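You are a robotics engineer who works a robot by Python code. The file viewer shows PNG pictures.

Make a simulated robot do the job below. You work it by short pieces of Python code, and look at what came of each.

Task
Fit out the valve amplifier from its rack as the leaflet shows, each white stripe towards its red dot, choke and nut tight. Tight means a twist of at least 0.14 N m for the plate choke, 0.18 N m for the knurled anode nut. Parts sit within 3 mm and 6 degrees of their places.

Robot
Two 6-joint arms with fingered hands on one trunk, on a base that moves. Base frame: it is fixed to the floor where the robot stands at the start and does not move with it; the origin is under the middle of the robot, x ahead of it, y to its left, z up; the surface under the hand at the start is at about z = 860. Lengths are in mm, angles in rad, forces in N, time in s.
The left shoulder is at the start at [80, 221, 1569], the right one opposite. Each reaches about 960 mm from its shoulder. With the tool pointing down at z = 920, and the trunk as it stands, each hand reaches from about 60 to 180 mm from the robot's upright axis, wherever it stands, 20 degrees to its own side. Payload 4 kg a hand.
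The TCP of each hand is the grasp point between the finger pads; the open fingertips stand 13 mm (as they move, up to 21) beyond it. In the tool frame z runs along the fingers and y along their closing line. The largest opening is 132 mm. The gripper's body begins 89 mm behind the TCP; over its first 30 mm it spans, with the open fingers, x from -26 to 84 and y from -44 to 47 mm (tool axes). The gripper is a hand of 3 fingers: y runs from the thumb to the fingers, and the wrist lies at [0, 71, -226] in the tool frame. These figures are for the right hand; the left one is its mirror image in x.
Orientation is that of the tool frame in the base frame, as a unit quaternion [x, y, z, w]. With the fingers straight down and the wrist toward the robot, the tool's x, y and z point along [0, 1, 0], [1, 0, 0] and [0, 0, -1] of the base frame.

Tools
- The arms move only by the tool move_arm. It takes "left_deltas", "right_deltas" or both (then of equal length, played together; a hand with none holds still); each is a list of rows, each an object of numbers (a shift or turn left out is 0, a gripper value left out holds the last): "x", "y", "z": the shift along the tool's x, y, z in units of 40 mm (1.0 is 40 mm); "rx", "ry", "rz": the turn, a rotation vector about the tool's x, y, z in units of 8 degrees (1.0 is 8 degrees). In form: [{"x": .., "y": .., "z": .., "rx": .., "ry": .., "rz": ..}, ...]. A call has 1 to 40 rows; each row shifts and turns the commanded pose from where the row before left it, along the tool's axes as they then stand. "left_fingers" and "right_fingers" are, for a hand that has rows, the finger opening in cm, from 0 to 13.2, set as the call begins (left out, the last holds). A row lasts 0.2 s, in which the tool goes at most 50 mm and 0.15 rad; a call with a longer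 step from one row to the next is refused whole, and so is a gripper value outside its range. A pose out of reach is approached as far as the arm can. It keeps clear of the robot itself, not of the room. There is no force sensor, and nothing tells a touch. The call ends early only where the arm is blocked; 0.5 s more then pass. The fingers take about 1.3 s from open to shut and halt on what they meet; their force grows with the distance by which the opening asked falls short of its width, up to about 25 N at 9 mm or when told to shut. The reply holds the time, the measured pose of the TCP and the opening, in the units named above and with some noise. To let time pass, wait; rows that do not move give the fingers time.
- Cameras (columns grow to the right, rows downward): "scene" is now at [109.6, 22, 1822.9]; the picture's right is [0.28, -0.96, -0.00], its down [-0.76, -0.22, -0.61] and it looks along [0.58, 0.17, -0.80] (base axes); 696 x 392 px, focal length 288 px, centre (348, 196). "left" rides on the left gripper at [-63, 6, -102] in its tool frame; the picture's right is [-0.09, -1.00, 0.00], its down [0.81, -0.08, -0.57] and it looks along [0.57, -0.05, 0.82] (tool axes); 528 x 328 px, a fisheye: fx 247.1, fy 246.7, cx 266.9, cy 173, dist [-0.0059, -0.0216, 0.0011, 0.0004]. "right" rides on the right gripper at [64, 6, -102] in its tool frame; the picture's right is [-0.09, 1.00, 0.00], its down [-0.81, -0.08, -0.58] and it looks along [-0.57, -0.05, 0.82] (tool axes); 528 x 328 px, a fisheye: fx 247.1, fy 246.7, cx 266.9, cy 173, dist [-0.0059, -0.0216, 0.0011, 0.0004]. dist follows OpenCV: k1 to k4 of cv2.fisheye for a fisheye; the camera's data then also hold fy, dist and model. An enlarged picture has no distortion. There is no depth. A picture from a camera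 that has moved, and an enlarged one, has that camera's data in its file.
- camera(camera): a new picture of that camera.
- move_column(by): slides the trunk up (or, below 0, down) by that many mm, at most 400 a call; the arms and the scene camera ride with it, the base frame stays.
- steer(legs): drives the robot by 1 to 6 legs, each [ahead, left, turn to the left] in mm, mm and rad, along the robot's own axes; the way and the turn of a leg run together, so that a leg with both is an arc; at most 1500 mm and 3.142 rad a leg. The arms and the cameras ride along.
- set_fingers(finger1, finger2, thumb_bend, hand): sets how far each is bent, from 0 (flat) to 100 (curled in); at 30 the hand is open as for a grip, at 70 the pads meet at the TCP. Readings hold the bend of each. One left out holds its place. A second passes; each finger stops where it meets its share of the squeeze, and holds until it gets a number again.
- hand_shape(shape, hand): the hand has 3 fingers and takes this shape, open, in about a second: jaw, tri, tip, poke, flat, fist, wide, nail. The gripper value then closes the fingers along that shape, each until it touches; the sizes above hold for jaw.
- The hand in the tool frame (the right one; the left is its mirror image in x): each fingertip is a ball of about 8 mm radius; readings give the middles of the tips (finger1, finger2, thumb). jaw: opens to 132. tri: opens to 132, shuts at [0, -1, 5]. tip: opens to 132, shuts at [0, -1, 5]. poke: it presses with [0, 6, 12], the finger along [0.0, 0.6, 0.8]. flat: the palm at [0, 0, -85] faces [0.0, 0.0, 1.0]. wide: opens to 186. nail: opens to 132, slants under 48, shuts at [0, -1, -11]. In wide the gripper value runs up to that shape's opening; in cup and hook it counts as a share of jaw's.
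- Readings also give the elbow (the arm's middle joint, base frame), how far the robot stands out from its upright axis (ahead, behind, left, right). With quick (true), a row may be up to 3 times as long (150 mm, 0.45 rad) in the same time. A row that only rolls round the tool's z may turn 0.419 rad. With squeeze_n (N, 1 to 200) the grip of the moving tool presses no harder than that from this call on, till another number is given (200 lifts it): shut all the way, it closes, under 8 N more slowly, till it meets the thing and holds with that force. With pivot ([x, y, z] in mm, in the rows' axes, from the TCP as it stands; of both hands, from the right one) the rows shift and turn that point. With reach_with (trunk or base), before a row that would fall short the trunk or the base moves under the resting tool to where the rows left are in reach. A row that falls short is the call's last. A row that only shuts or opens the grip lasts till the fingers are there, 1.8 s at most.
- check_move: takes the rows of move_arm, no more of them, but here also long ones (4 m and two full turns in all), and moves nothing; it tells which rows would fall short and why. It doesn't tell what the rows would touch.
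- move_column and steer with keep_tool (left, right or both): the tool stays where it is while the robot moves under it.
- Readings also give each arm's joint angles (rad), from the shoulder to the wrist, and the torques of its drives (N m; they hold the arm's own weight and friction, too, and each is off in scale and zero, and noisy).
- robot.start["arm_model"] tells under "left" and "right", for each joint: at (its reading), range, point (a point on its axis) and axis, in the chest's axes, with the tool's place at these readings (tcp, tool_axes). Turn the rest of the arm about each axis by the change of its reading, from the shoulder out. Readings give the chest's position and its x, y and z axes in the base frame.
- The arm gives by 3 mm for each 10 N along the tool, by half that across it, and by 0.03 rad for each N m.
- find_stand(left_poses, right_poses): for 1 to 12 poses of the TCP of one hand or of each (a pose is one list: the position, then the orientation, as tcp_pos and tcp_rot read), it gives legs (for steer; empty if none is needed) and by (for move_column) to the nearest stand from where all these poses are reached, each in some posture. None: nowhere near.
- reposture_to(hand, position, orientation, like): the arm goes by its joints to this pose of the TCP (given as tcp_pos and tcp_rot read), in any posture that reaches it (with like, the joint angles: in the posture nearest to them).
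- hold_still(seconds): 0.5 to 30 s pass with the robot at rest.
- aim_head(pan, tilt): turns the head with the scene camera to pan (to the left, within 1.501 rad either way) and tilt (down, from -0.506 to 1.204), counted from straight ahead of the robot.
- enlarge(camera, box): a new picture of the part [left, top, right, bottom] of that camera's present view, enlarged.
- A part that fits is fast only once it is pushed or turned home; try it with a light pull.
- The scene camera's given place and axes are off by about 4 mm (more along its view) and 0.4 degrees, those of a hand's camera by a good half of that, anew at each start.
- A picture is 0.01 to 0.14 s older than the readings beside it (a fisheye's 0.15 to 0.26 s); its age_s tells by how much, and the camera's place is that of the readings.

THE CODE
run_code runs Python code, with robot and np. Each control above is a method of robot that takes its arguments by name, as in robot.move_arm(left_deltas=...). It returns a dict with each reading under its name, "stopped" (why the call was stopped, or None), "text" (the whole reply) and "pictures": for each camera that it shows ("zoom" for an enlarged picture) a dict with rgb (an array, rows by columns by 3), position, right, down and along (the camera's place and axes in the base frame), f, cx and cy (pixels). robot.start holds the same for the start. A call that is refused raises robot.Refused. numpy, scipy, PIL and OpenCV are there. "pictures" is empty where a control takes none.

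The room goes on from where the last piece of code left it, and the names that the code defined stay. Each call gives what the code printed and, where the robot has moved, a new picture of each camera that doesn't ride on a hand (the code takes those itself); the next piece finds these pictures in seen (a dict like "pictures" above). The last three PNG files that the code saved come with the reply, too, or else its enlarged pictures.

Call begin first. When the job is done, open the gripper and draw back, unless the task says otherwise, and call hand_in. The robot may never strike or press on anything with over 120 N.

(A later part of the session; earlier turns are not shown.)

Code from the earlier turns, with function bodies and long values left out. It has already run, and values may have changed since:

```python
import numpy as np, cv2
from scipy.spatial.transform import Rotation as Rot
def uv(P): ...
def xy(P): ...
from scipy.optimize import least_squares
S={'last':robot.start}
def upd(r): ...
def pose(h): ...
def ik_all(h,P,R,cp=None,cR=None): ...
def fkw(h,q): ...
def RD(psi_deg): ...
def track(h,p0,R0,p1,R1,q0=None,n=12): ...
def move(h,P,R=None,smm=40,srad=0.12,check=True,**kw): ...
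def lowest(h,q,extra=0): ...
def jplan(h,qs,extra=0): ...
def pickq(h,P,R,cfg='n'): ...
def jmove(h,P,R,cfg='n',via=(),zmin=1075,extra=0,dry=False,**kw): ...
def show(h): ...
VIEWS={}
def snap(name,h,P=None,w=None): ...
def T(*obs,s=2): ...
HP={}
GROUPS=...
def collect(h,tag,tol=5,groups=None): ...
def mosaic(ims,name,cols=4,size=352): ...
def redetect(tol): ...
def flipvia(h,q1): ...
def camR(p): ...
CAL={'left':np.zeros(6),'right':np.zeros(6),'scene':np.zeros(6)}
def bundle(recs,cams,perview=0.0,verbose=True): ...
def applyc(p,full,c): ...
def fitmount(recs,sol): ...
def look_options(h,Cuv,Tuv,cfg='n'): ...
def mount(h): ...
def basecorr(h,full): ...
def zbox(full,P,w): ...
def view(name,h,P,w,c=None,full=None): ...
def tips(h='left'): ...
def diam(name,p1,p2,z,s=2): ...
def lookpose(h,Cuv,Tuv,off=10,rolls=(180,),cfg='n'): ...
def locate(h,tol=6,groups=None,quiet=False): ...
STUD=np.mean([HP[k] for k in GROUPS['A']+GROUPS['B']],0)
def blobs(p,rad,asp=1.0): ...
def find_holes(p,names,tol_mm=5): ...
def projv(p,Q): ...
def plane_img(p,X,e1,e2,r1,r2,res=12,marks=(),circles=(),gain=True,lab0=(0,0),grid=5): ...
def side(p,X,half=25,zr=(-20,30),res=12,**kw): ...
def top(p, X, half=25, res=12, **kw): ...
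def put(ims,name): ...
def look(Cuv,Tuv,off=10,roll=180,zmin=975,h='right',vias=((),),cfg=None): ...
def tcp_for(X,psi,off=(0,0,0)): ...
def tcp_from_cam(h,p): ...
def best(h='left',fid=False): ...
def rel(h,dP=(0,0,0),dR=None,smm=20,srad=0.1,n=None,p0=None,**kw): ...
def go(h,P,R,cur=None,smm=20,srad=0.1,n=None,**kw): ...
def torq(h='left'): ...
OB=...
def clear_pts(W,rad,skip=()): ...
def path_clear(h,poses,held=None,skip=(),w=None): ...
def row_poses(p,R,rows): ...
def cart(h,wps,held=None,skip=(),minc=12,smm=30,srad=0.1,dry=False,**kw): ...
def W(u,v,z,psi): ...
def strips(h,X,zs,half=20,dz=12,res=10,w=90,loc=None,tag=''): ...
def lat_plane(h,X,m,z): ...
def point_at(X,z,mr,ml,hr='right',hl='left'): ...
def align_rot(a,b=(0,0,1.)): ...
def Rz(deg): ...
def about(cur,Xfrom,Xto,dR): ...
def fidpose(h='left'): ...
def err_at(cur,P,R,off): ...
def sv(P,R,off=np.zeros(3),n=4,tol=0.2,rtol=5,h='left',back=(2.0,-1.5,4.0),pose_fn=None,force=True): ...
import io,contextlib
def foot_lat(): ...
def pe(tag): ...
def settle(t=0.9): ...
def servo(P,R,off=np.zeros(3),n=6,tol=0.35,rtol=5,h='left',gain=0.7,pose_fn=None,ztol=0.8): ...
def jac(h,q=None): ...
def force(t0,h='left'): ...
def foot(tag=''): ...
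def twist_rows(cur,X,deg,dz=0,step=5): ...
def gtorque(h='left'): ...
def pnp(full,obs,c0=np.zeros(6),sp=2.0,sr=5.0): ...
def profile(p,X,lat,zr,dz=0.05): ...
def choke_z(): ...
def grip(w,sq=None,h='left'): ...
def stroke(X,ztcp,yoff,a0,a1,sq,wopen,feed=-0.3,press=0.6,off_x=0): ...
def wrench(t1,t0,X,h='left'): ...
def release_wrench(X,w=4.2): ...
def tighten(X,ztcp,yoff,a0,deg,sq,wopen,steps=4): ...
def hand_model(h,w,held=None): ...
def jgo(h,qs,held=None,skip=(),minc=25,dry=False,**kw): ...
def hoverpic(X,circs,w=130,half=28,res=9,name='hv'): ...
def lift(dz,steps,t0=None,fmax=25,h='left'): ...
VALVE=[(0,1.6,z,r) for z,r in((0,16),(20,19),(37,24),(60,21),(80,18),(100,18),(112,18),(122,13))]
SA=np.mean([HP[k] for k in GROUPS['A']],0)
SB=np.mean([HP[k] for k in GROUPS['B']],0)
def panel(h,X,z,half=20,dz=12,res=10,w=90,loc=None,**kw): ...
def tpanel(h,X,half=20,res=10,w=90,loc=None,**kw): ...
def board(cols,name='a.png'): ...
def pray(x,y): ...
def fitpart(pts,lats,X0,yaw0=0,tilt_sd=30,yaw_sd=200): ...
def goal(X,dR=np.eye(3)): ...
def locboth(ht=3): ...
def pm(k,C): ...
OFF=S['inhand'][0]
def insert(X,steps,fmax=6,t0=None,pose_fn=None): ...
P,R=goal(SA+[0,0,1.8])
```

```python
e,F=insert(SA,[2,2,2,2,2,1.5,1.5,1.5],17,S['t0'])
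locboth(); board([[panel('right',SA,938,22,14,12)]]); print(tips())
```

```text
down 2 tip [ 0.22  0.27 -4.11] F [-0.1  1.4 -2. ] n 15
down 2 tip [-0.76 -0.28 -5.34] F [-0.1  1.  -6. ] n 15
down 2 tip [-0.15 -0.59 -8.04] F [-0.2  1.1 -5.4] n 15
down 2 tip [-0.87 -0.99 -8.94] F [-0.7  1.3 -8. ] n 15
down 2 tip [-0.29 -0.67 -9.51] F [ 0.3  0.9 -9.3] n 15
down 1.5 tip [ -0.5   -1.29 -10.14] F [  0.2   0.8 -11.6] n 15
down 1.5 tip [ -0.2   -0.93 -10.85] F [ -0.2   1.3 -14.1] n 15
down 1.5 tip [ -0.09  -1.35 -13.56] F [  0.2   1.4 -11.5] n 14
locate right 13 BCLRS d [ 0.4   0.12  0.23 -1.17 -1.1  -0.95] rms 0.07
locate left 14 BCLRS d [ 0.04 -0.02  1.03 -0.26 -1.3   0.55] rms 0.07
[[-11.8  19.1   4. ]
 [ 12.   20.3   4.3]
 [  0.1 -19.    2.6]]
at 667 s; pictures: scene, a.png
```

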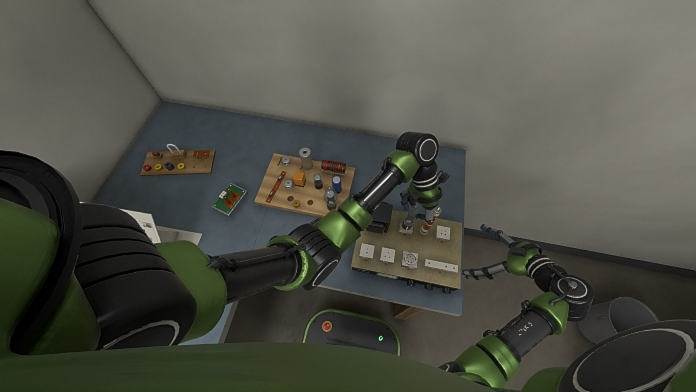

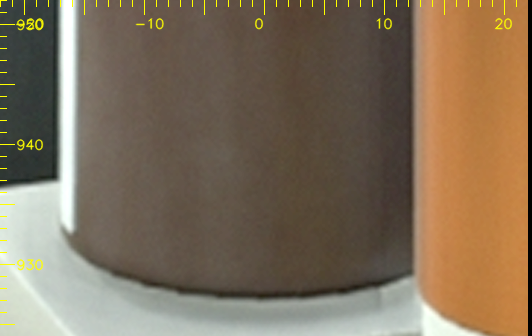

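```python
e,F=insert(SA,[1.5,1.5,1.5,1.5,1.5],21,S['t0'])
locboth(); board([[panel('right',SA,938,22,14,12,circles=[(SA,16.5)])],[panel('right',SA,1070,22,14,12)]]); print(tips())
```

```text
down 1.5 tip [ -0.17  -0.74 -14.29] F [ -0.2   1.6 -12.7] n 14
down 1.5 tip [ -0.45  -0.53 -15.11] F [  0.4   2.2 -13.2] n 14
down 1.5 tip [ -0.67  -0.86 -15.41] F [ -0.3  -0.5 -16.6] n 14
down 1.5 tip [ -0.89  -0.8  -15.61] F [ -0.8   1.4 -18.7] n 14
down 1.5 tip [ -0.93  -0.95 -15.76] F [ -1.2   0.2 -21.5] n 14
locate right 13 BCLRS d [-0.8   1.13  0.13  0.63 -2.57 -0.33] rms 0.06
locate left 14 BCLRS d [ 0.06 -0.37  0.49  1.59  0.13  0.56] rms 0.11
[[-11.8  19.1   4. ]
 [ 12.7  19.6   3.6]
 [  0.1 -19.    2.6]]
at 673 s; pictures: scene, a.png
```

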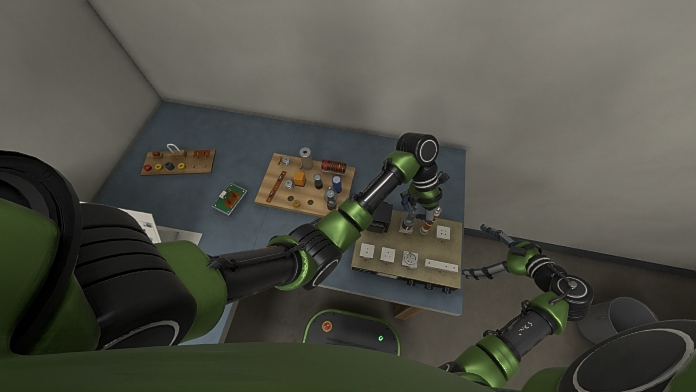

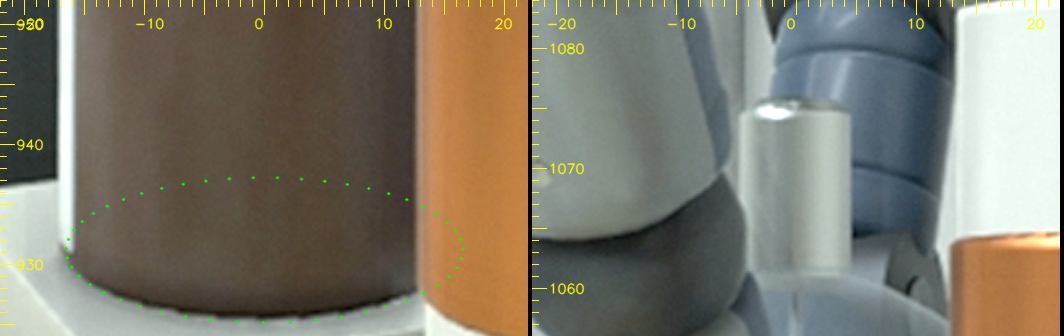

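```python
def unload(t0,target=-1.5,h='left'):
    for i in range(5):
        F=force(t0,h)
        if F[2]>target-1.2: break
        rel(h,(0,0,min(6,(target-F[2])/2.6)),smm=1.5); settle(0.6)
    print('unloaded',np.round(force(t0,h),1))
unload(S['t0']); grip(4.8); settle(0.6)
rel('left',(0,0,50),smm=8); settle(); show('left')
S['covered']={'A'}
OB['VA']=('c',553.4,76.4,24,1030); OB['VAn']=('c',553.4,76.4,16,1061); OB['VAc']=('c',553.4,76.4,5,1076)
locboth(); board([[panel('right',SA,1000,35,85,4,w=170)]])
```

```text
unloaded [-0.4  0.8 -2.1]
left uv [ 552.84   79.04 1098.7 ] psi -44.90 z [1.31 0.05] w 48.7 q [-0.57  0.41  0.    1.48  0.73 -1.97  1.62]
locate right 13 BCLRS d [-0.11  0.32 -0.5  -0.45 -1.69 -0.23] rms 0.09
locate left 15 BCLRS d [ 0.34  0.13 -0.4  -0.28  0.42  1.97] rms 0.10
at 683 s; pictures: scene, a.png
```

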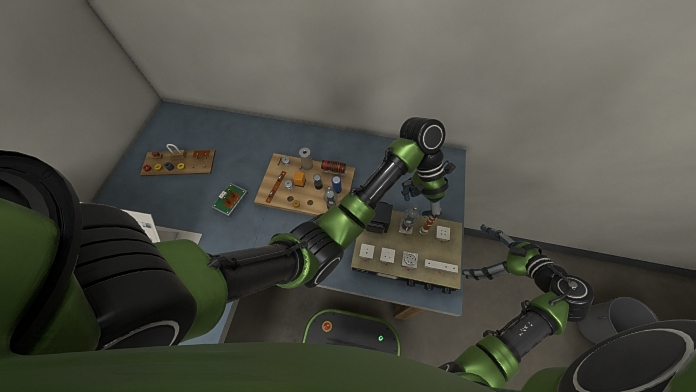

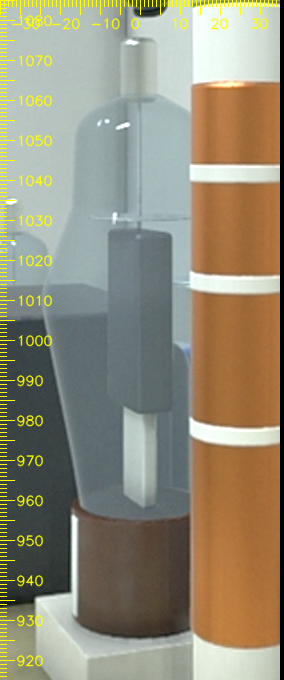

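```python
VB=xy([818.7,37.6,1026.5]); P,R=tcp_for([VB[0],VB[1],1110],120,(0,1.6,0)); q=pickq('left',P,R); print(q)
jgo('left',[[-0.45,0.55,0,1.55,0.6,-1.95,1.2],[-0.15,0.2,0,2.05,0,-1.8,0],q],minc=12)
P,R=tcp_for([VB[0],VB[1],1055],120,(0,1.6,0)); move('left',P,R,left_fingers=5.4,smm=15); settle(); show('left')
i1=hoverpic(VB,[(1026.5,4.5)],110,14,18); Xb=np.array([VB[0],VB[1],982.5]); i2=hoverpic(Xb,[(982.5,12.5),(963,23.5),(910,16.5),(883,16.5)],140,35,7)
put([i1,i2],'a.png')
```

```text
[-0.24  0.08  0.    1.97 -0.46 -1.5  -2.48]
jgo rows 38 clear (22.32267172511506, 'choke', 0)
left uv [ 820.07   36.07 1054.2 ] psi 119.81 z [0.06 0.36] w 54.2 q [-0.24  0.03  0.    1.86 -0.47 -1.37 -2.41]
at 694 s; pictures: scene, a.png
```

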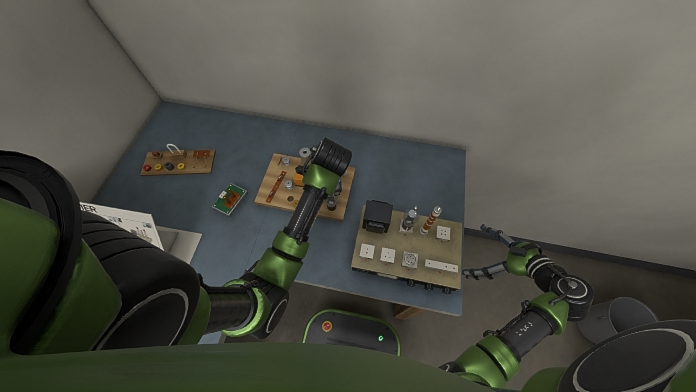

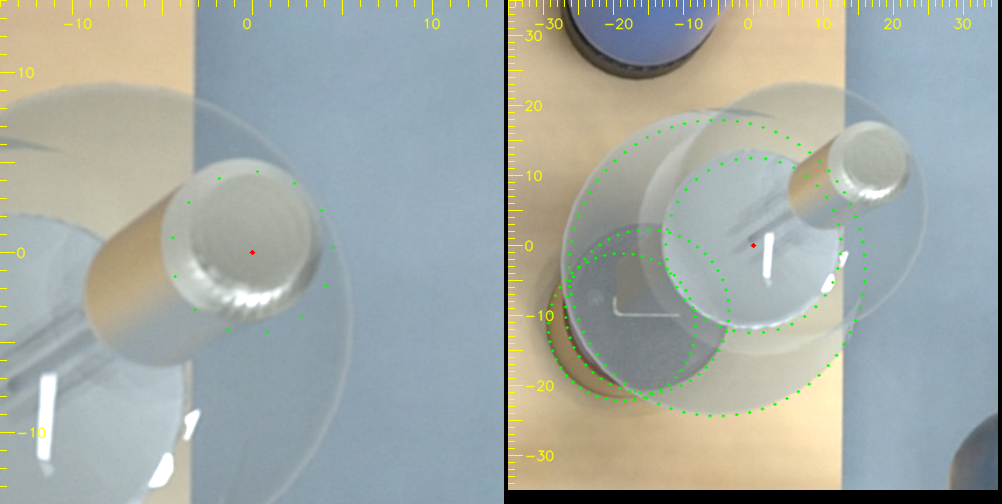

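```python
VB=xy([818.9,36.7,999.0]); P,R=tcp_for(VB,120,(0,1.6,0))
go('left',P,R,S['cur'],smm=10); settle(); t0=torq()
grip(0,18); settle(); print(tips(),force(t0))
assert lift(0,[3,6,12,25],t0)
del OB['vB']
cart('left',[W(819,37,1170,120)],VALVE,smm=20)
look((175,150,1050),(433,77,940),cfg='p')
for z in (1085,1100,1110):
    try: print(z,pickq('left',*tcp_for([SB[0],SB[1],z],-60,(0,1.6,0))))
    except RuntimeError: print(z,'no')
qB=pickq('left',*tcp_for(xy([425,55,1095]),-60,(0,1.6,0)))
for via in ([[-0.2,0.2,0,2.05,0,-1.8,0],[-0.45,0.65,0,1.45,0.6,-1.95,1.1],[-0.68,0.72,0,1.2,0.68,-1.95,1.35]],[[-0.2,0.2,0,2.05,0,-1.8,0],[-0.68,0.75,0,1.3,0.65,-1.95,1.3]]):
    print([uv(fkw('left',v)[0]) for v in via]); jgo('left',via+[qB],VALVE,dry=True)
print(uv(pose('right')[0]))
```

```text
[[-11.6  20.6   4.8]
 [ 11.9  19.6   5.1]
 [  0.2 -21.1   4.4]] [-0.    1.17  2.8 ]
lift 3 F [ 0.6 -0.2  0.8] z 1001.6 [ 20.6  19.6 -21.1]
lift 6 F [0.6 1.1 1.8] z 1008.5 [ 20.6  19.6 -21.1]
lift 12 F [0.3 0.9 2.3] z 1019.3 [ 20.6  19.6 -21.1]
lift 25 F [ 0.5 -0.   1.6] z 1044.0 [ 20.6  19.6 -21.1]
rows 7 clear (35.05640731533474, 'blue', 0) margin 0.35 q [-0.24  0.15  0.    2.07 -0.46 -1.66 -2.56]
1085 [-0.73  0.69  0.    0.95  0.69 -1.83  1.37]
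1100 [-0.73  0.69  0.    1.    0.7  -1.87  1.4 ]
1110 [-0.73  0.7   0.    1.02  0.7  -1.89  1.42]
[array([ 762.33,  -92.55, 1254.25]), array([ 544.42,  -85.83, 1233.75]), array([ 434.  ,   26.07, 1182.52])]
jgo rows 39 clear (24.15558456047598, 'sockets', 38)
[array([ 762.33,  -92.55, 1254.25]), array([ 419.89,    1.2 , 1237.39])]
jgo rows 37 clear (24.156162642261897, 'sockets', 36)
[ 290.21  120.56 1020.3 ]
at 710 s; pictures: scene
```

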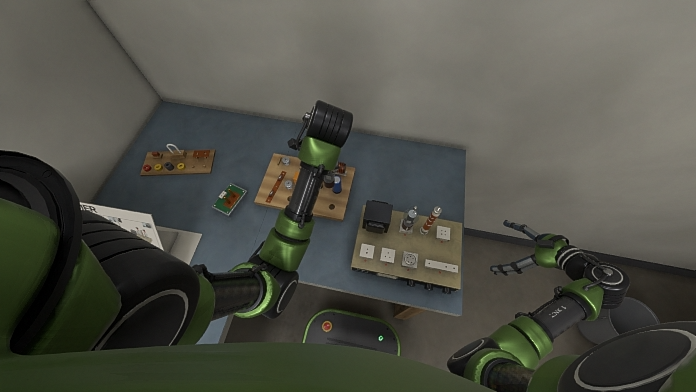

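```python
jgo('left',[[-0.2,0.2,0,2.05,0,-1.8,0],[-0.68,0.75,0,1.3,0.65,-1.95,1.3]],VALVE,minc=20)
jgo('left',[qB],VALVE,minc=15)
cart('left',[tcp_for([SB[0],SB[1],1080],-60,(0,1.6,0))],VALVE,minc=10,smm=10); settle(); show('left')
S['covered']={'A','B'}; locboth()
board([[panel('right',SB,1098,20,16,12),panel('right',SB,945,20,22,12)],[panel('left',SB,1103,22,16,11,w=130),panel('left',SB,980,22,26,11,w=130)]])
```

```text
jgo rows 33 clear (57.77764793946875, 'trafo', 3)
jgo rows 4 clear (25.312057562491255, 'sockets', 3)
rows 4 clear (12.999999999999773, 'sockets', 3) margin 0.18 q [-0.73  0.69  0.    0.96  0.69 -1.83  1.37]
left uv [ 433.29   78.07 1079.  ] psi -60.08 z [0.53 0.32] w 25.2 q [-0.74  0.68  0.    0.97  0.68 -1.84  1.38]
locate right 8 CLR d [ 0.44 -0.15 -0.43 -0.87 -2.51 -1.19] rms 0.07
locate left 11 CLRS d [ 0.64 -0.66 -0.11  0.7   0.31  0.3 ] rms 0.12
at 721 s; pictures: scene, a.png
```

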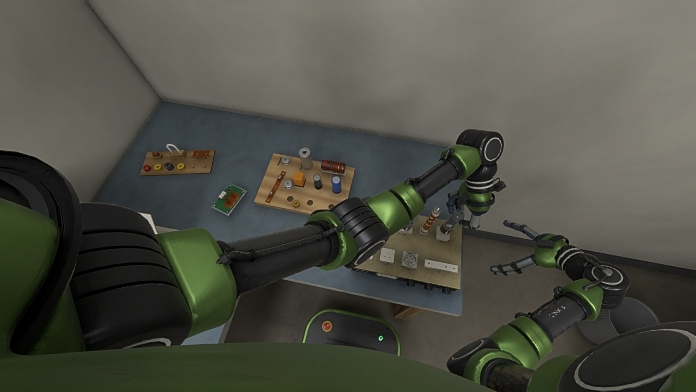

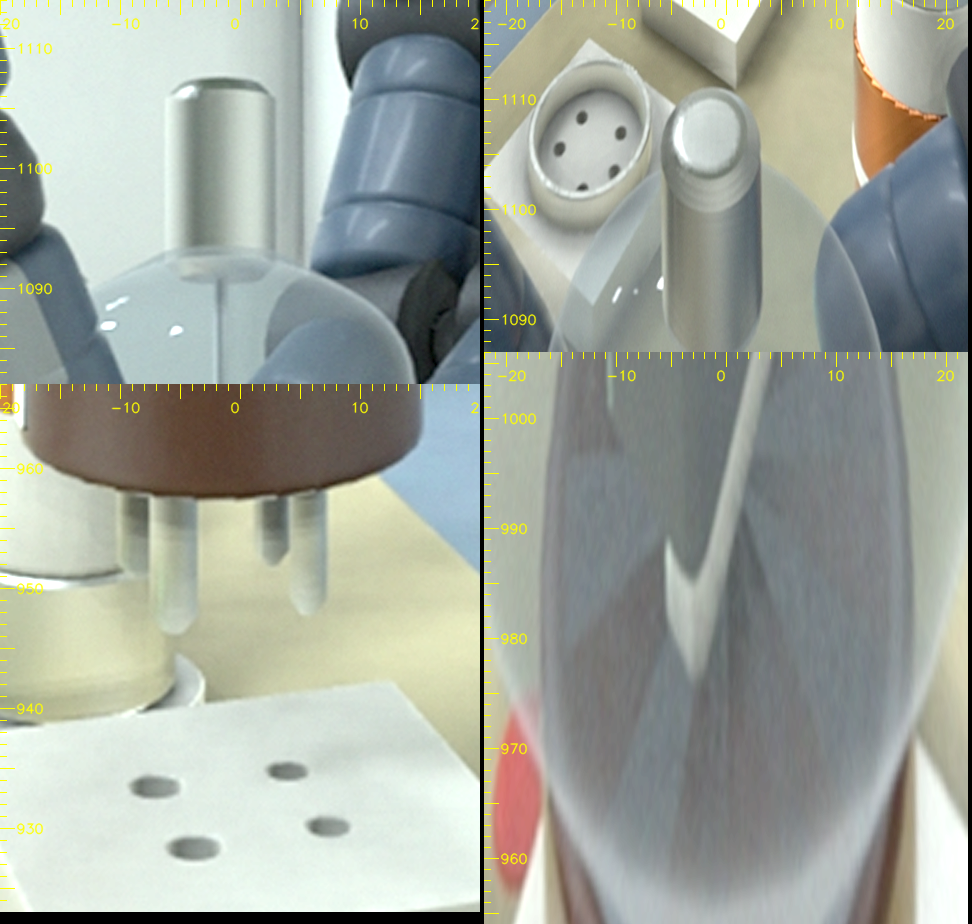

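```python
t,Q=fitpart([(pm('B3',SB),140,583),(pm('B4',SB),174.5,633),(pm('B1',SB),272,565),(pm('B2',SB),308,613)],[(153,220.5,130),(153,711.5,200),(17,223,420),(42,728.5,630),(16,731.5,830)],SB+[0,0,18])
P,R=goal(SB+[0,0,3.5]); OFF=S['inhand'][0]; cur=servo(P,R,OFF,tol=0.4,gain=0.6)
locboth()
board([[panel('right',SB,1082,20,16,12),panel('right',SB,938,20,14,12,marks=[HP[k] for k in GROUPS['B']])],[panel('left',SB,1089,22,16,11,w=130),panel('left',SB,955,22,16,11,w=130)]])
```

```text
part at [435.91  77.23 948.34] rot mrad [ -6.3  -15.4  -25.48] sd [0.15 0.04 0.12 0.77 1.69 6.92] res [-0.2  1.6 -0.3 -0.  -0.2 -0.6  0.7 -1.  -0.1  0.1  0.2 -0.3  0.3]
in hand [  0.69   2.99 130.43]
  servo 2 n 11 err [ 0.18  0.17 -0.16] rot [ 0.59 -0.56 -1.78]
locate right 8 CLR d [ 0.25  0.01 -0.69 -0.61 -2.32 -1.13] rms 0.05
locate left 11 CLRS d [ 0.34 -0.23 -0.34 -1.01 -1.39 -0.08] rms 0.14
at 725 s; pictures: scene, a.png
```

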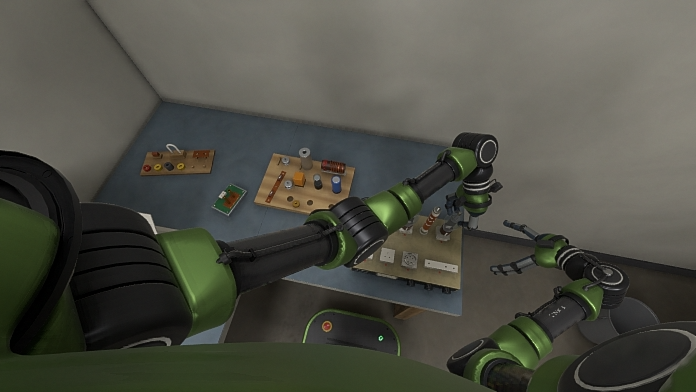

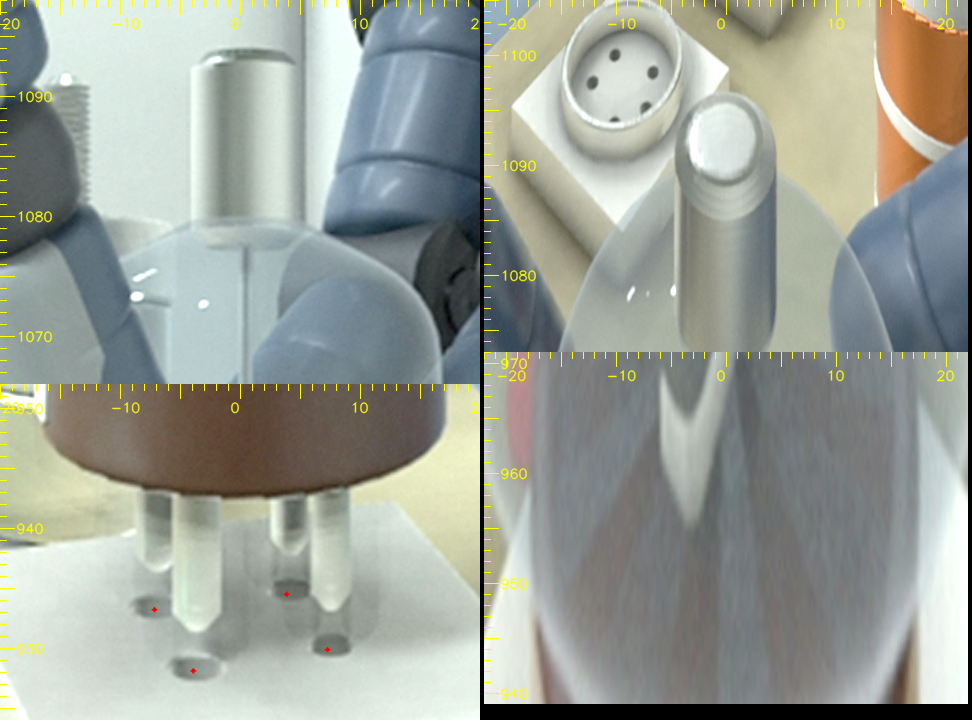

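```python
e,F=insert(SB,[1.8,1.5,1.5,1.5,1.5],6)
locboth(); board([[panel('right',SB,938,20,14,12)]])
```

```text
down 1.8 tip [-0.34  0.72  2.16] F [-0.1 -0.2 -0.5] n 11
down 1.5 tip [-0.11  0.77  0.43] F [ 0.1 -0.4 -0.1] n 11
down 1.5 tip [ 0.3   0.87 -0.56] F [-0.1 -0.3 -1.6] n 10
down 1.5 tip [-0.13  0.67 -1.83] F [-0.1 -0.2 -0.9] n 11
down 1.5 tip [-0.63  0.53 -2.54] F [-0.1 -0.1 -2.3] n 11
locate right 8 CLR d [ 0.29 -0.19 -0.48 -0.66 -2.3  -0.85] rms 0.06
locate left 11 CLRS d [ 0.92  0.2   0.43 -1.06 -1.01  0.99] rms 0.08
at 731 s; pictures: scene, a.png
```

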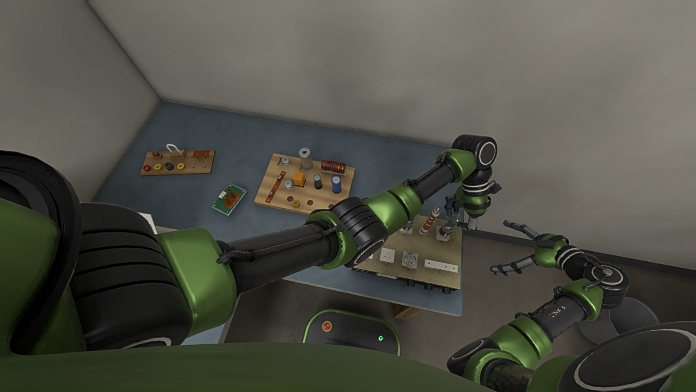

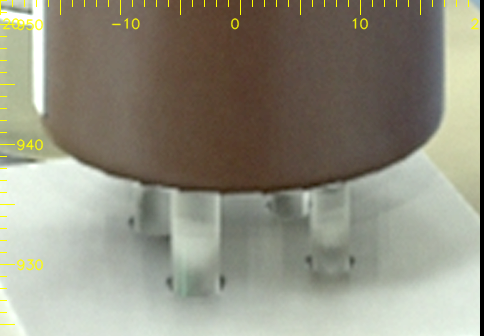

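```python
e,F=insert(SB,[2.5]*5+[2]*8,20,S['t0'])
locboth(); board([[panel('right',SB,938,22,14,12,circles=[(SB,16.5)])],[panel('right',SB,1070,22,14,12)]]); print(tips())
```

```text
down 2.5 tip [-0.52  0.29 -4.32] F [ 0.3  0.6 -5. ] n 11
down 2.5 tip [-0.03  0.31 -6.34] F [-0.1  0.  -4.6] n 11
down 2.5 tip [-0.09  0.3  -7.39] F [ 0.2 -0.2 -6.2] n 11
down 2.5 tip [-0.67 -0.45 -8.78] F [ -0.4   0.3 -10.6] n 11
down 2.5 tip [-1.62 -1.09 -9.56] F [ -0.3  -0.1 -12.5] n 11
down 2 tip [ -2.06  -0.68 -10.62] F [  0.1   0.  -14.7] n 11
down 2 tip [ -1.48  -0.2  -13.88] F [ -0.5   0.5 -13.1] n 10
down 2 tip [ -1.13  -0.43 -14.37] F [ -0.7   0.7 -14.9] n 10
down 2 tip [ -1.27  -0.49 -14.49] F [ -2.6   0.1 -17.6] n 10
down 2 tip [ -1.88  -0.52 -15.67] F [ -3.5  -1.2 -20.3] n 10
locate right 8 CLR d [ 1.68 -0.61 -0.32 -1.59 -2.78 -2.62] rms 0.07
locate left 10 CLRS d [ 0.81  0.24  0.   -0.25  0.03  0.93] rms 0.08
[[-12.4  18.5   4. ]
 [ 11.9  18.8   3.9]
 [ -0.1 -20.8   2.3]]
at 748 s; pictures: scene, a.png
```

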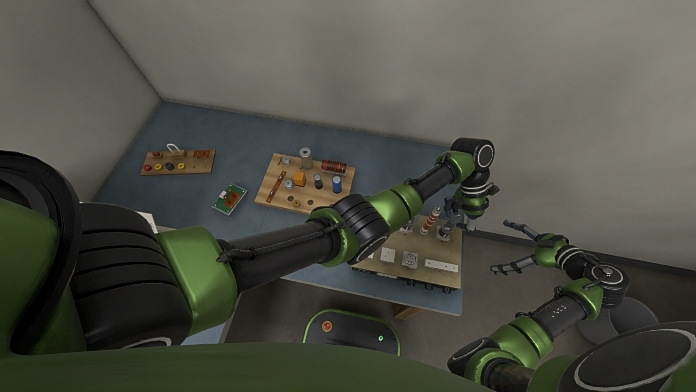

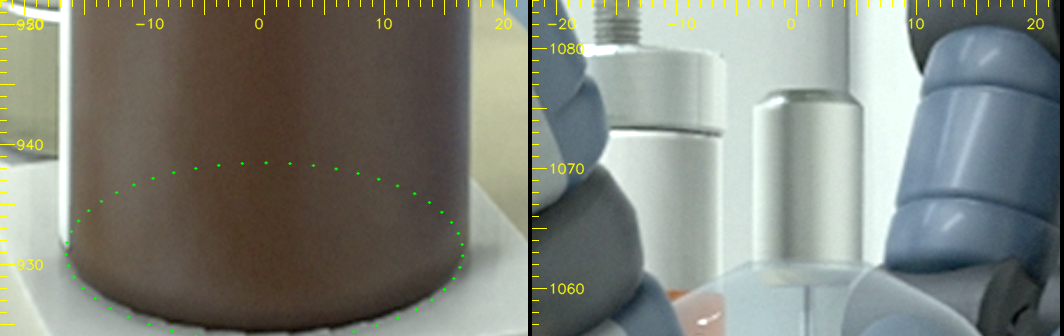

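```python
e,F=insert(SB,[1.5,1.5],25,S['t0'])
unload(S['t0']); grip(4.8); settle(0.6)
rel('left',(0,0,62),smm=8); settle(); show('left')
OB['VB']=('c',433.4,76.5,24,1030); OB['VBn']=('c',433.4,76.5,16,1061); OB['VBc']=('c',433.4,76.5,5,1076)
locboth(); board([[panel('right',SB,1070,22,14,12),panel('right',SB,938,22,14,12,circles=[(SB,16.5)])],[panel('right',STUD,1085,45,28,8,w=120)]])
```

```text
down 1.5 tip [ -2.02  -0.58 -15.76] F [ -3.4  -1.4 -23.2] n 10
down 1.5 tip [ -2.26  -0.8  -16.07] F [ -4.4  -1.3 -27. ] n 10
unloaded [-1.1  0.5 -1.7]
left uv [ 432.34   79.56 1108.6 ] psi -58.49 z [-0.75  0.91] w 47.5 q [-0.73  0.67  0.    1.07  0.72 -1.89  1.46]
locate right 8 CLR d [ 0.01  0.04  0.22 -2.33 -1.74 -1.38] rms 0.08
locate left 13 CLRS d [ 0.3  -0.14 -0.48 -1.28 -0.84 -0.39] rms 0.10
at 761 s; pictures: scene, a.png
```

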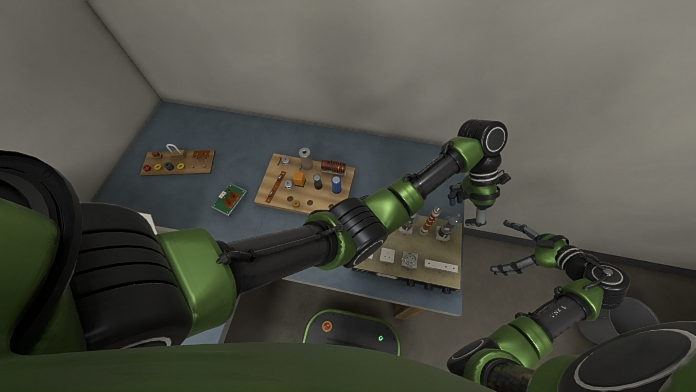

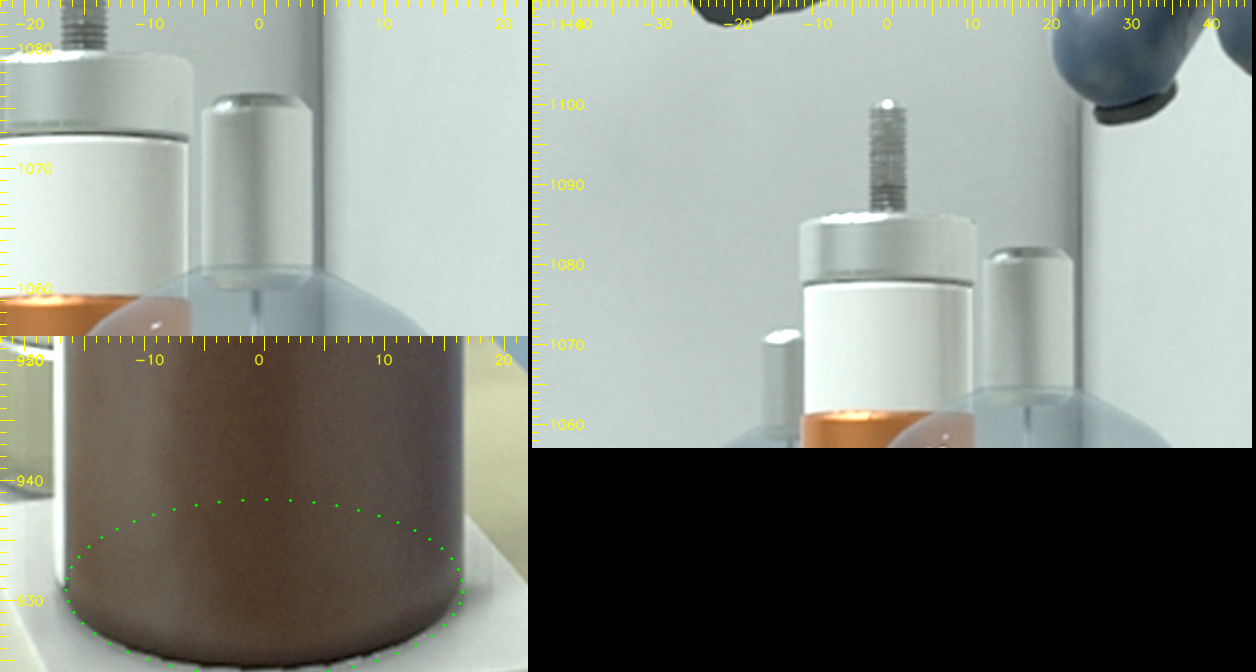

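```python
for X in ((995.3,-13.7,900),(1034.8,-112.4,900),(1040,0,890),(944.5,56.6,898)):
    print(X,[(psi,[np.round(a[0],2).tolist() for a in ik_all('left',xy(X),RD(psi)) if a[0][5]<0]) for psi in (85,)])
P,R=tcp_for(xy([995.3,-13.7,1080]),85,(0,1.8,0)); q=pickq('left',P,R); print(q)
jgo('left',[[-0.68,0.75,0,1.3,0.65,-1.95,1.3],[-0.1,0.35,0,1.85,0.45,-1.7,2.1],q],minc=12)
grip(4.4)
cart('left',[tcp_for(xy([995.3,-13.7,950]),85,(0,1.8,0))],minc=8); settle(); show('left')
look((215,215,1090),(493,77,1020),off=0,cfg='p')
C2=xy([995.3,-13.7,901])
i1=hoverpic(C2,[(901,13)],110,25,10); put([i1,np.asarray(S['hv']['rgb'])],'a.png'); VIEWS['c2a']=S['hv']
```

```text
(995.3, -13.7, 900) [(85, [[0.29, 0.18, 0.0, 1.21, 0.36, -0.75, 2.58]])]
(1034.8, -112.4, 900) [(85, [[0.31, 0.61, 0.0, 0.54, 0.51, -0.54, 2.39]])]
(1040, 0, 890) [(85, [[0.4, 0.2, 0.0, 1.15, 0.45, -0.76, 2.42]])]
(944.5, 56.6, 898) [(85, [[0.21, -0.04, 0.0, 1.47, 0.28, -0.77, 2.71]])]
[ 0.29  0.18  0.    1.74  0.25 -1.26  2.77]
jgo rows 28 clear (45.2319322867219, 'VBc', 0)
rows 5 clear (5.750938804549733, 'relay', 4) margin 0.24 q [ 0.29  0.16  0.    1.39  0.3  -0.9   2.66]
Traceback (most recent call last):
  File "code83", line 7, in <module>
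    cart('left',[tcp_for(xy([995.3,-13.7,950]),85,(0,1.8,0))],minc=8); settle(); show('left')
    ~~~~^^^^^^^^^^^^^^^^^^^^^^^^^^^^^^^^^^^^^^^^^^^^^^^^^^^^^^^^^^^^^
  File "code46", line 10, in cart
    if cl[0]<minc: raise RuntimeError('too near')
                   ^^^^^^^^^^^^^^^^^^^^^^^^^^^^^^
RuntimeError: too near
at 768 s; pictures: scene
```

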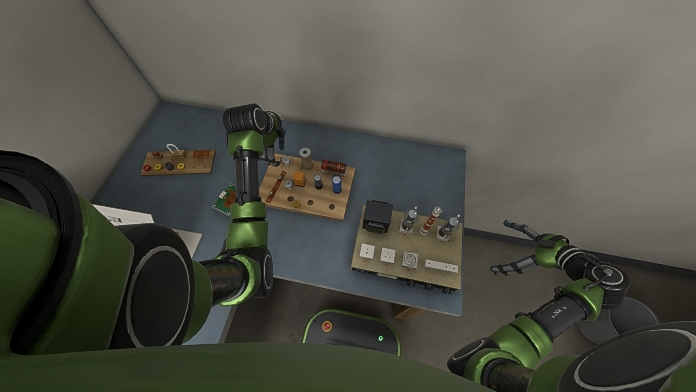

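```python
OB['relay']=('b',939,974,-52,-17,936)
cart('left',[tcp_for(xy([995.3,-13.7,962]),88,(0,1.8,0))],minc=8); settle(); show('left')
look((215,215,1090),(493,77,1020),off=0,cfg='p')
C2=xy([995.3,-13.7,901])
i1=hoverpic(C2,[(901,13)],110,25,10); VIEWS['c2a']=S['hv']
i2=side(S['hv'],C2,22,(-30,25),10); i3=hoverpic(C2,[(901,13)],240,70,4)
put([i1,i2,i3],'a.png')
```

```text
rows 4 clear (16.573470052533846, 'relay', 3) margin 0.23 q [ 0.28  0.15  0.    1.44  0.25 -0.92  2.74]
left uv [995.11 -20.04 963.1 ] psi 87.60 z [ 0.11 -0.01] w 43.0 q [ 0.28  0.14  0.    1.46  0.25 -0.94  2.74]
side view left right=uv [0.02 1.  ] elev 70 res 10
at 772 s; pictures: scene, a.png
```

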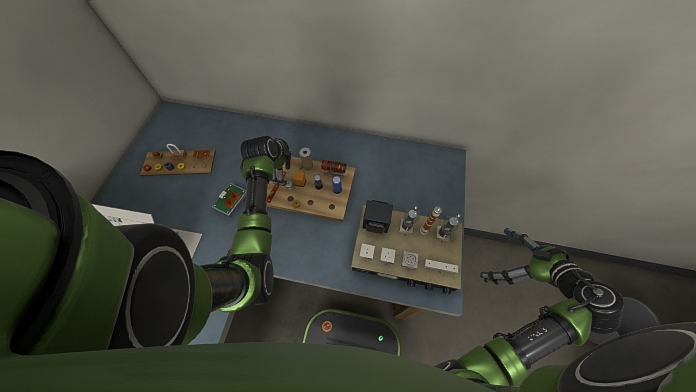

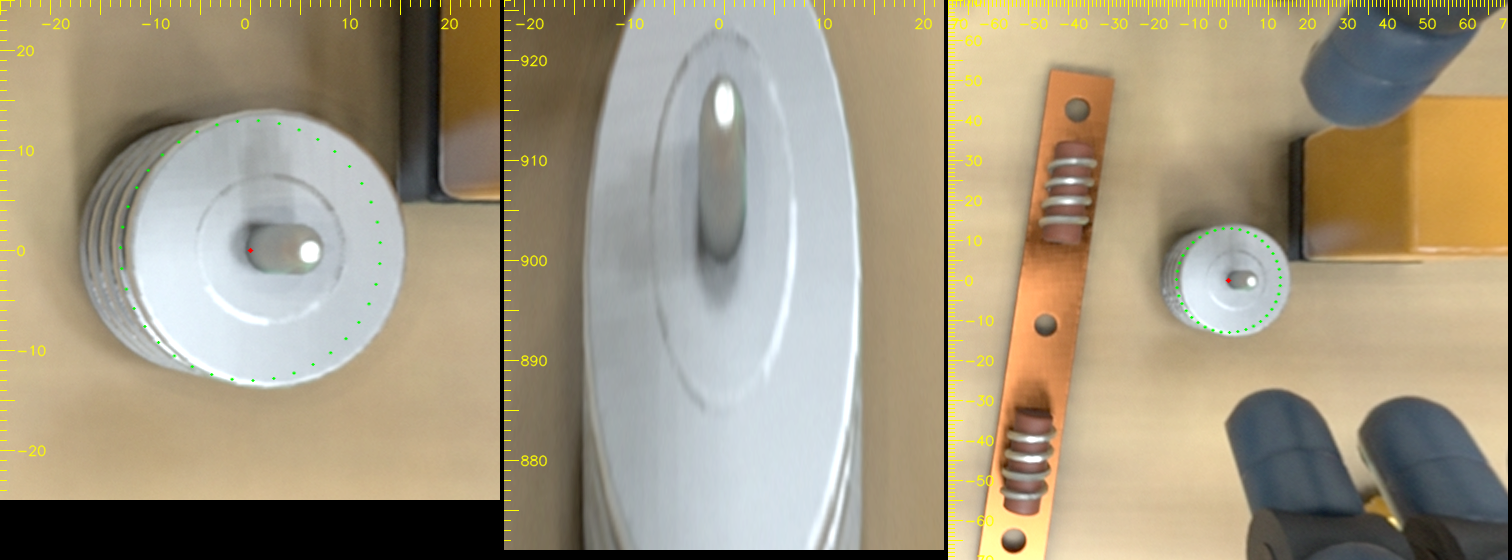

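```python
def descend_to(X,psi,off,zs,t0=None):
    cur=S['cur']
    for z in zs:
        P,R=tcp_for([X[0],X[1],z],psi,off); go('left',P,R,cur,smm=8); settle(0.7); cur=best(); print('at',uv(cur[0]),'part in tool',cur[1].T@(np.array([X[0],X[1],cur[0][2]])-cur[0]),torq())
    return cur
C2=xy([994.05,-13.9,902])
cur=descend_to(C2,88,(0,1.8,0),[925,906]); t0=torq()
i1=hoverpic(C2,[(902,13.5)],200,35,7); put([i1],'a.png')
```

```text
at [991.69 -14.51 925.28] part in tool [-2.34  0.69 -0.02] [-0.09 12.57  0.04  7.08  0.17  0.44 -0.11]
at [995.31 -14.97 906.65] part in tool [ 1.29  1.03 -0.  ] [-0.14 12.82  0.14  6.69  0.15  0.5  -0.07]
at 776 s; pictures: scene, a.png
```

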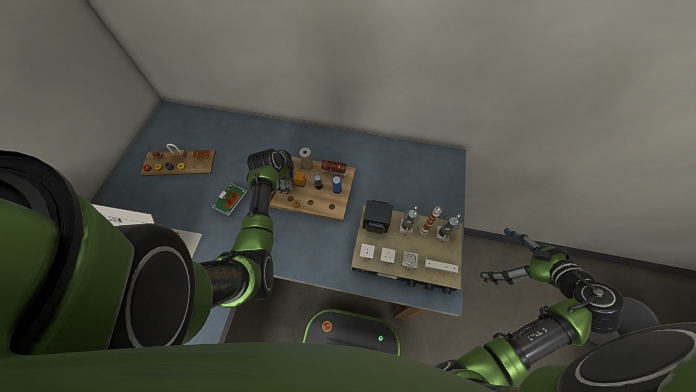

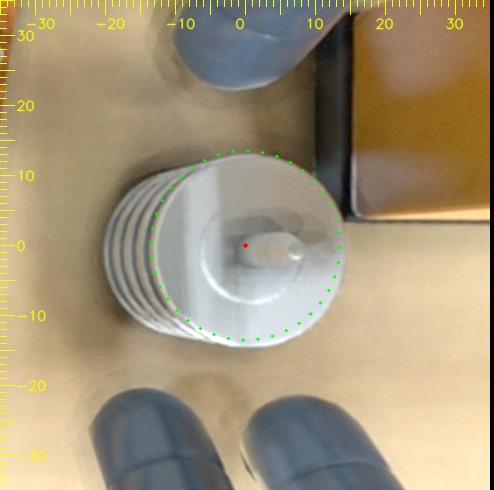

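```python
C2=xy([993.5,-13.2,902]); P,R=tcp_for([C2[0],C2[1],900.5],88,(0,1.8,0)); go('left',P,R,S['cur'],smm=2); settle(); print(force(t0),uv(best()[0]))
grip(0,14); settle(); print(tips(),force(t0))
lift(0,[4,20],t0)
cur=best(); X=cur[0]+cur[1]@[0,1.8,-1.5]; i1=hoverpic(X,[(X[2],13.5)],200,30,8); put([i1],'a.png')
```

```text
[ 0.55  0.29 -0.58] [992.71 -15.45 901.23]
[[-12.3  18.4   5.3]
 [ 11.7  17.3   5. ]
 [  0.4 -16.8   3.8]] [ 0.03 -0.06 -0.05]
lift 4 F [0.4 0.1 0.3] z 903.2 [ 18.4  17.3 -16.8]
lift 20 F [ 0.2 -1.  -1.5] z 924.5 [ 18.4  17.3 -16.8]
at 785 s; pictures: scene, a.png
```

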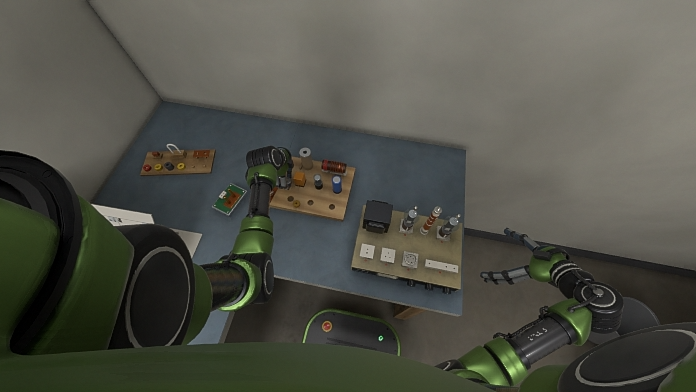

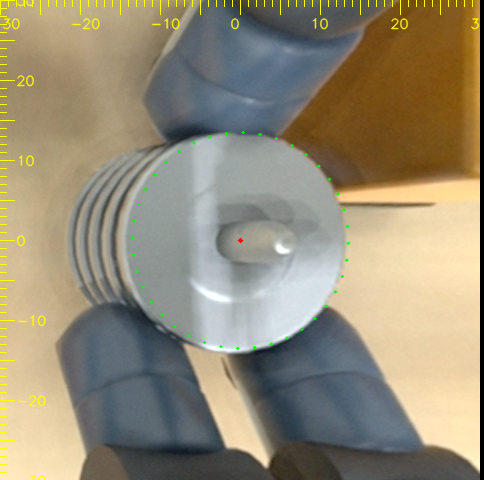

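```python
del OB['cap2']
CAP=[(0,1.8,5,14),(0,1.8,12,12)]
cart('left',[W(993,-14,1000,85),W(960,0,1130,65),W(760,20,1140,25),tcp_for([SA[0],SA[1],1125],-25,(0,1.8,0))],CAP,skip=('relay',),minc=15)
cart('left',[tcp_for([SA[0],SA[1],1103],-25,(0,1.8,0))],CAP,minc=0,smm=8); settle(); show('left')
locboth()
board([[panel('right',SA,1088,24,28,12)],[panel('left',SA,1088,24,28,12,w=170)]])
```

```text
rows 24 clear (24.99999999999841, 'VAc', 23) margin 0.20 q [-0.55  0.37  0.    1.61  0.72 -1.81  1.92]
rows 3 clear (3.0, 'VAc', 2) margin 0.20 q [-0.55  0.36  0.    1.57  0.72 -1.77  1.88]
left uv [ 551.99   77.78 1101.8 ] psi -25.29 z [0.05 0.41] w 20.4 q [-0.56  0.35  0.    1.59  0.71 -1.78  1.89]
locate right 10 CLRS d [ 0.25 -0.01  1.95 -1.3  -0.56  1.64] rms 0.07
locate left 3 L d [ 0.07  0.32 -0.03 -0.38  0.11  1.37] rms 0.03
at 793 s; pictures: scene, a.png
```

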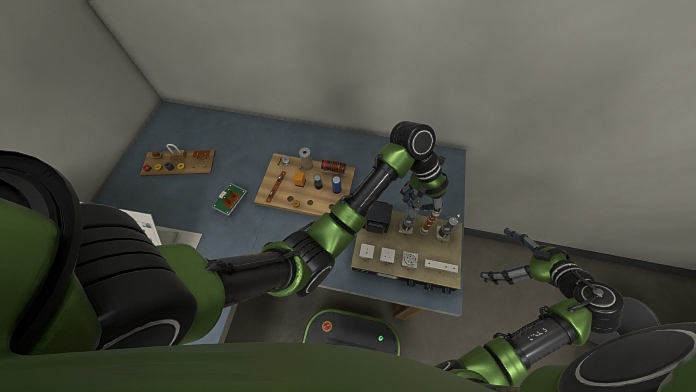

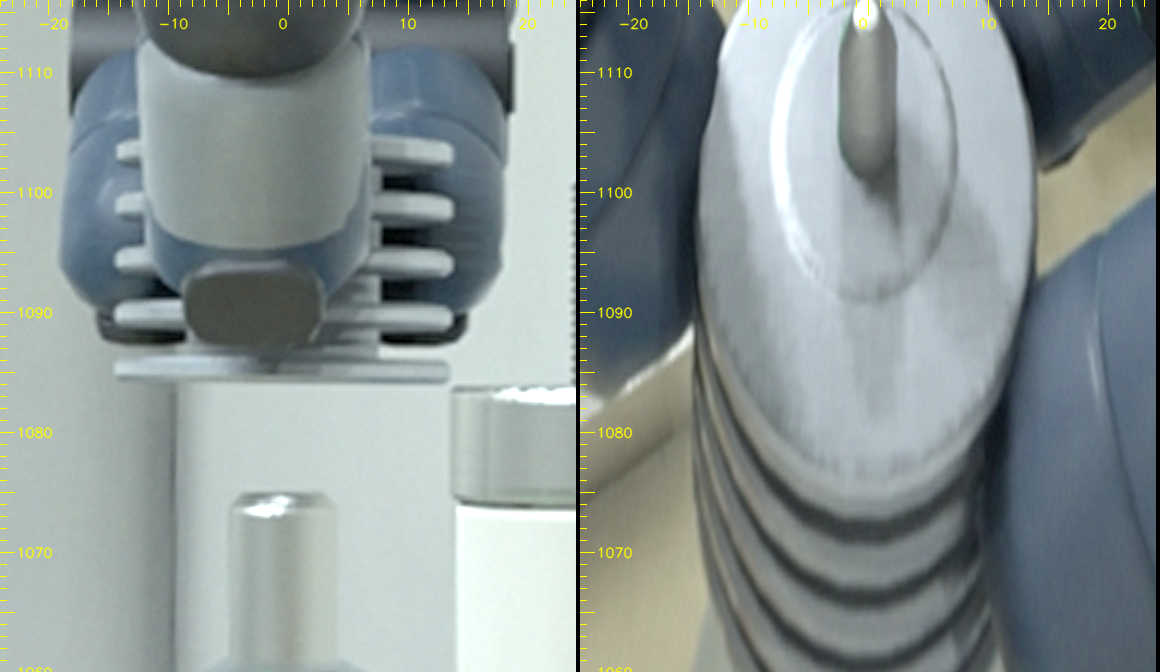

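```python
upd(robot.aim_head(pan=-0.2,tilt=1.1)); settle(0.5)
full,c,obs=locate('scene',9); CAL['scene']=c.copy(); S['loc_scene']=(full,c,obs)
board([[panel('scene',SA,1080,40,50,6,w=116)]])
```

```text
locate scene 11 CLRS d [-3.55  0.24  4.97  3.92  0.53  0.76] rms 0.09
at 794 s; pictures: scene, a.png
```

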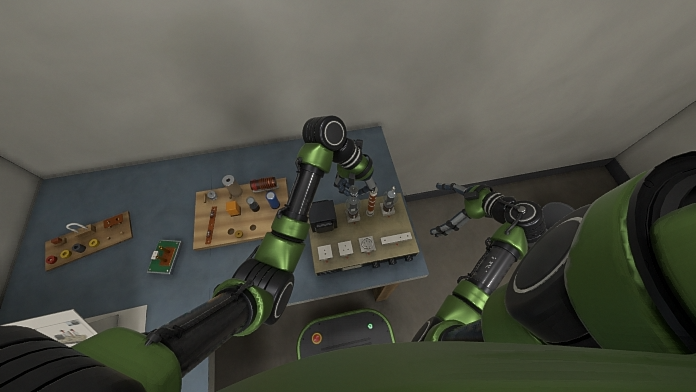

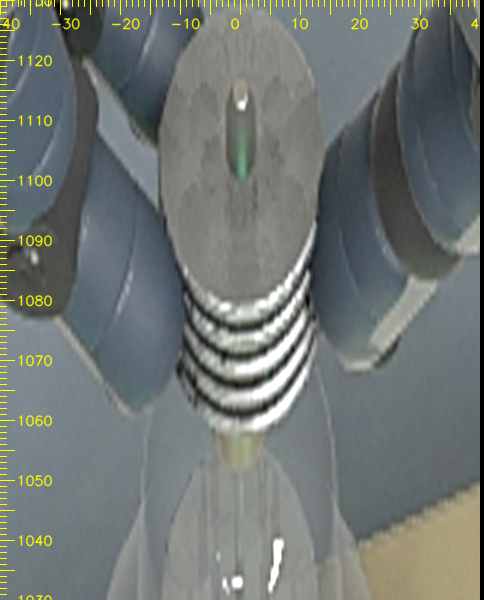

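```python
t0=torq(); rel('left',(0,0,-7),smm=1.5); settle()
def loc(*hs):
    for h in hs:
        full,c,obs=locate(h,3 if h!='scene' else 4,quiet=True); S['loc_'+h]=(full,c,obs); S['pos_'+h]=applyc(full,full,c); S['n_'+h]=len(obs)
loc('right','scene')
board([[panel('right',SA,1078,18,16,12)],[panel('scene',SA,1078,18,36,8,w=116)]])
```

```text
at 797 s; pictures: scene, a.png
```

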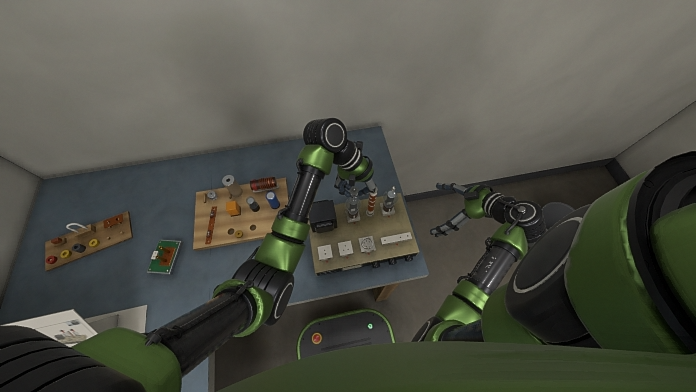

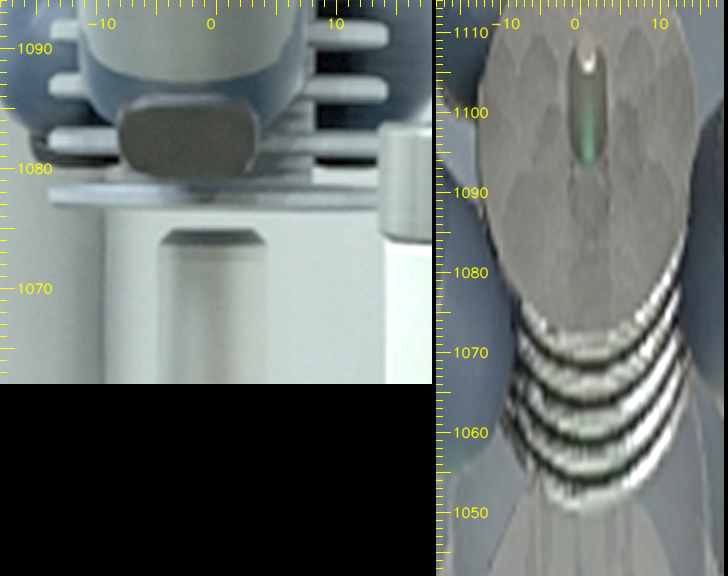

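```python
def push(steps,fmax,t0,h='left'):
    for d in steps:
        rel(h,(0,0,-d),smm=0.8); settle(0.7); F=force(t0,h); print('down',d,'tcp',uv(best(h)[0]),'F',np.round(F,1))
        if F[2]<-fmax: break
    return F
rel('left',xy([0.7,0.1,0]),n=1); settle(); 
push([1.5,1.5,1.5,1.5],4,t0)
loc('right'); board([[panel('right',SA,1078,18,16,12)]])
```

```text
down 1.5 tcp [ 552.9    78.9  1094.86] F [-0.2  0.2  0.1]
down 1.5 tcp [ 551.59   78.28 1092.51] F [-0.1 -0.1 -0.5]
down 1.5 tcp [ 552.4    78.99 1091.67] F [-0.8  1.2 -1.1]
down 1.5 tcp [ 552.4    79.06 1090.74] F [ 0.3  1.1 -0.4]
at 804 s; pictures: scene, a.png
```

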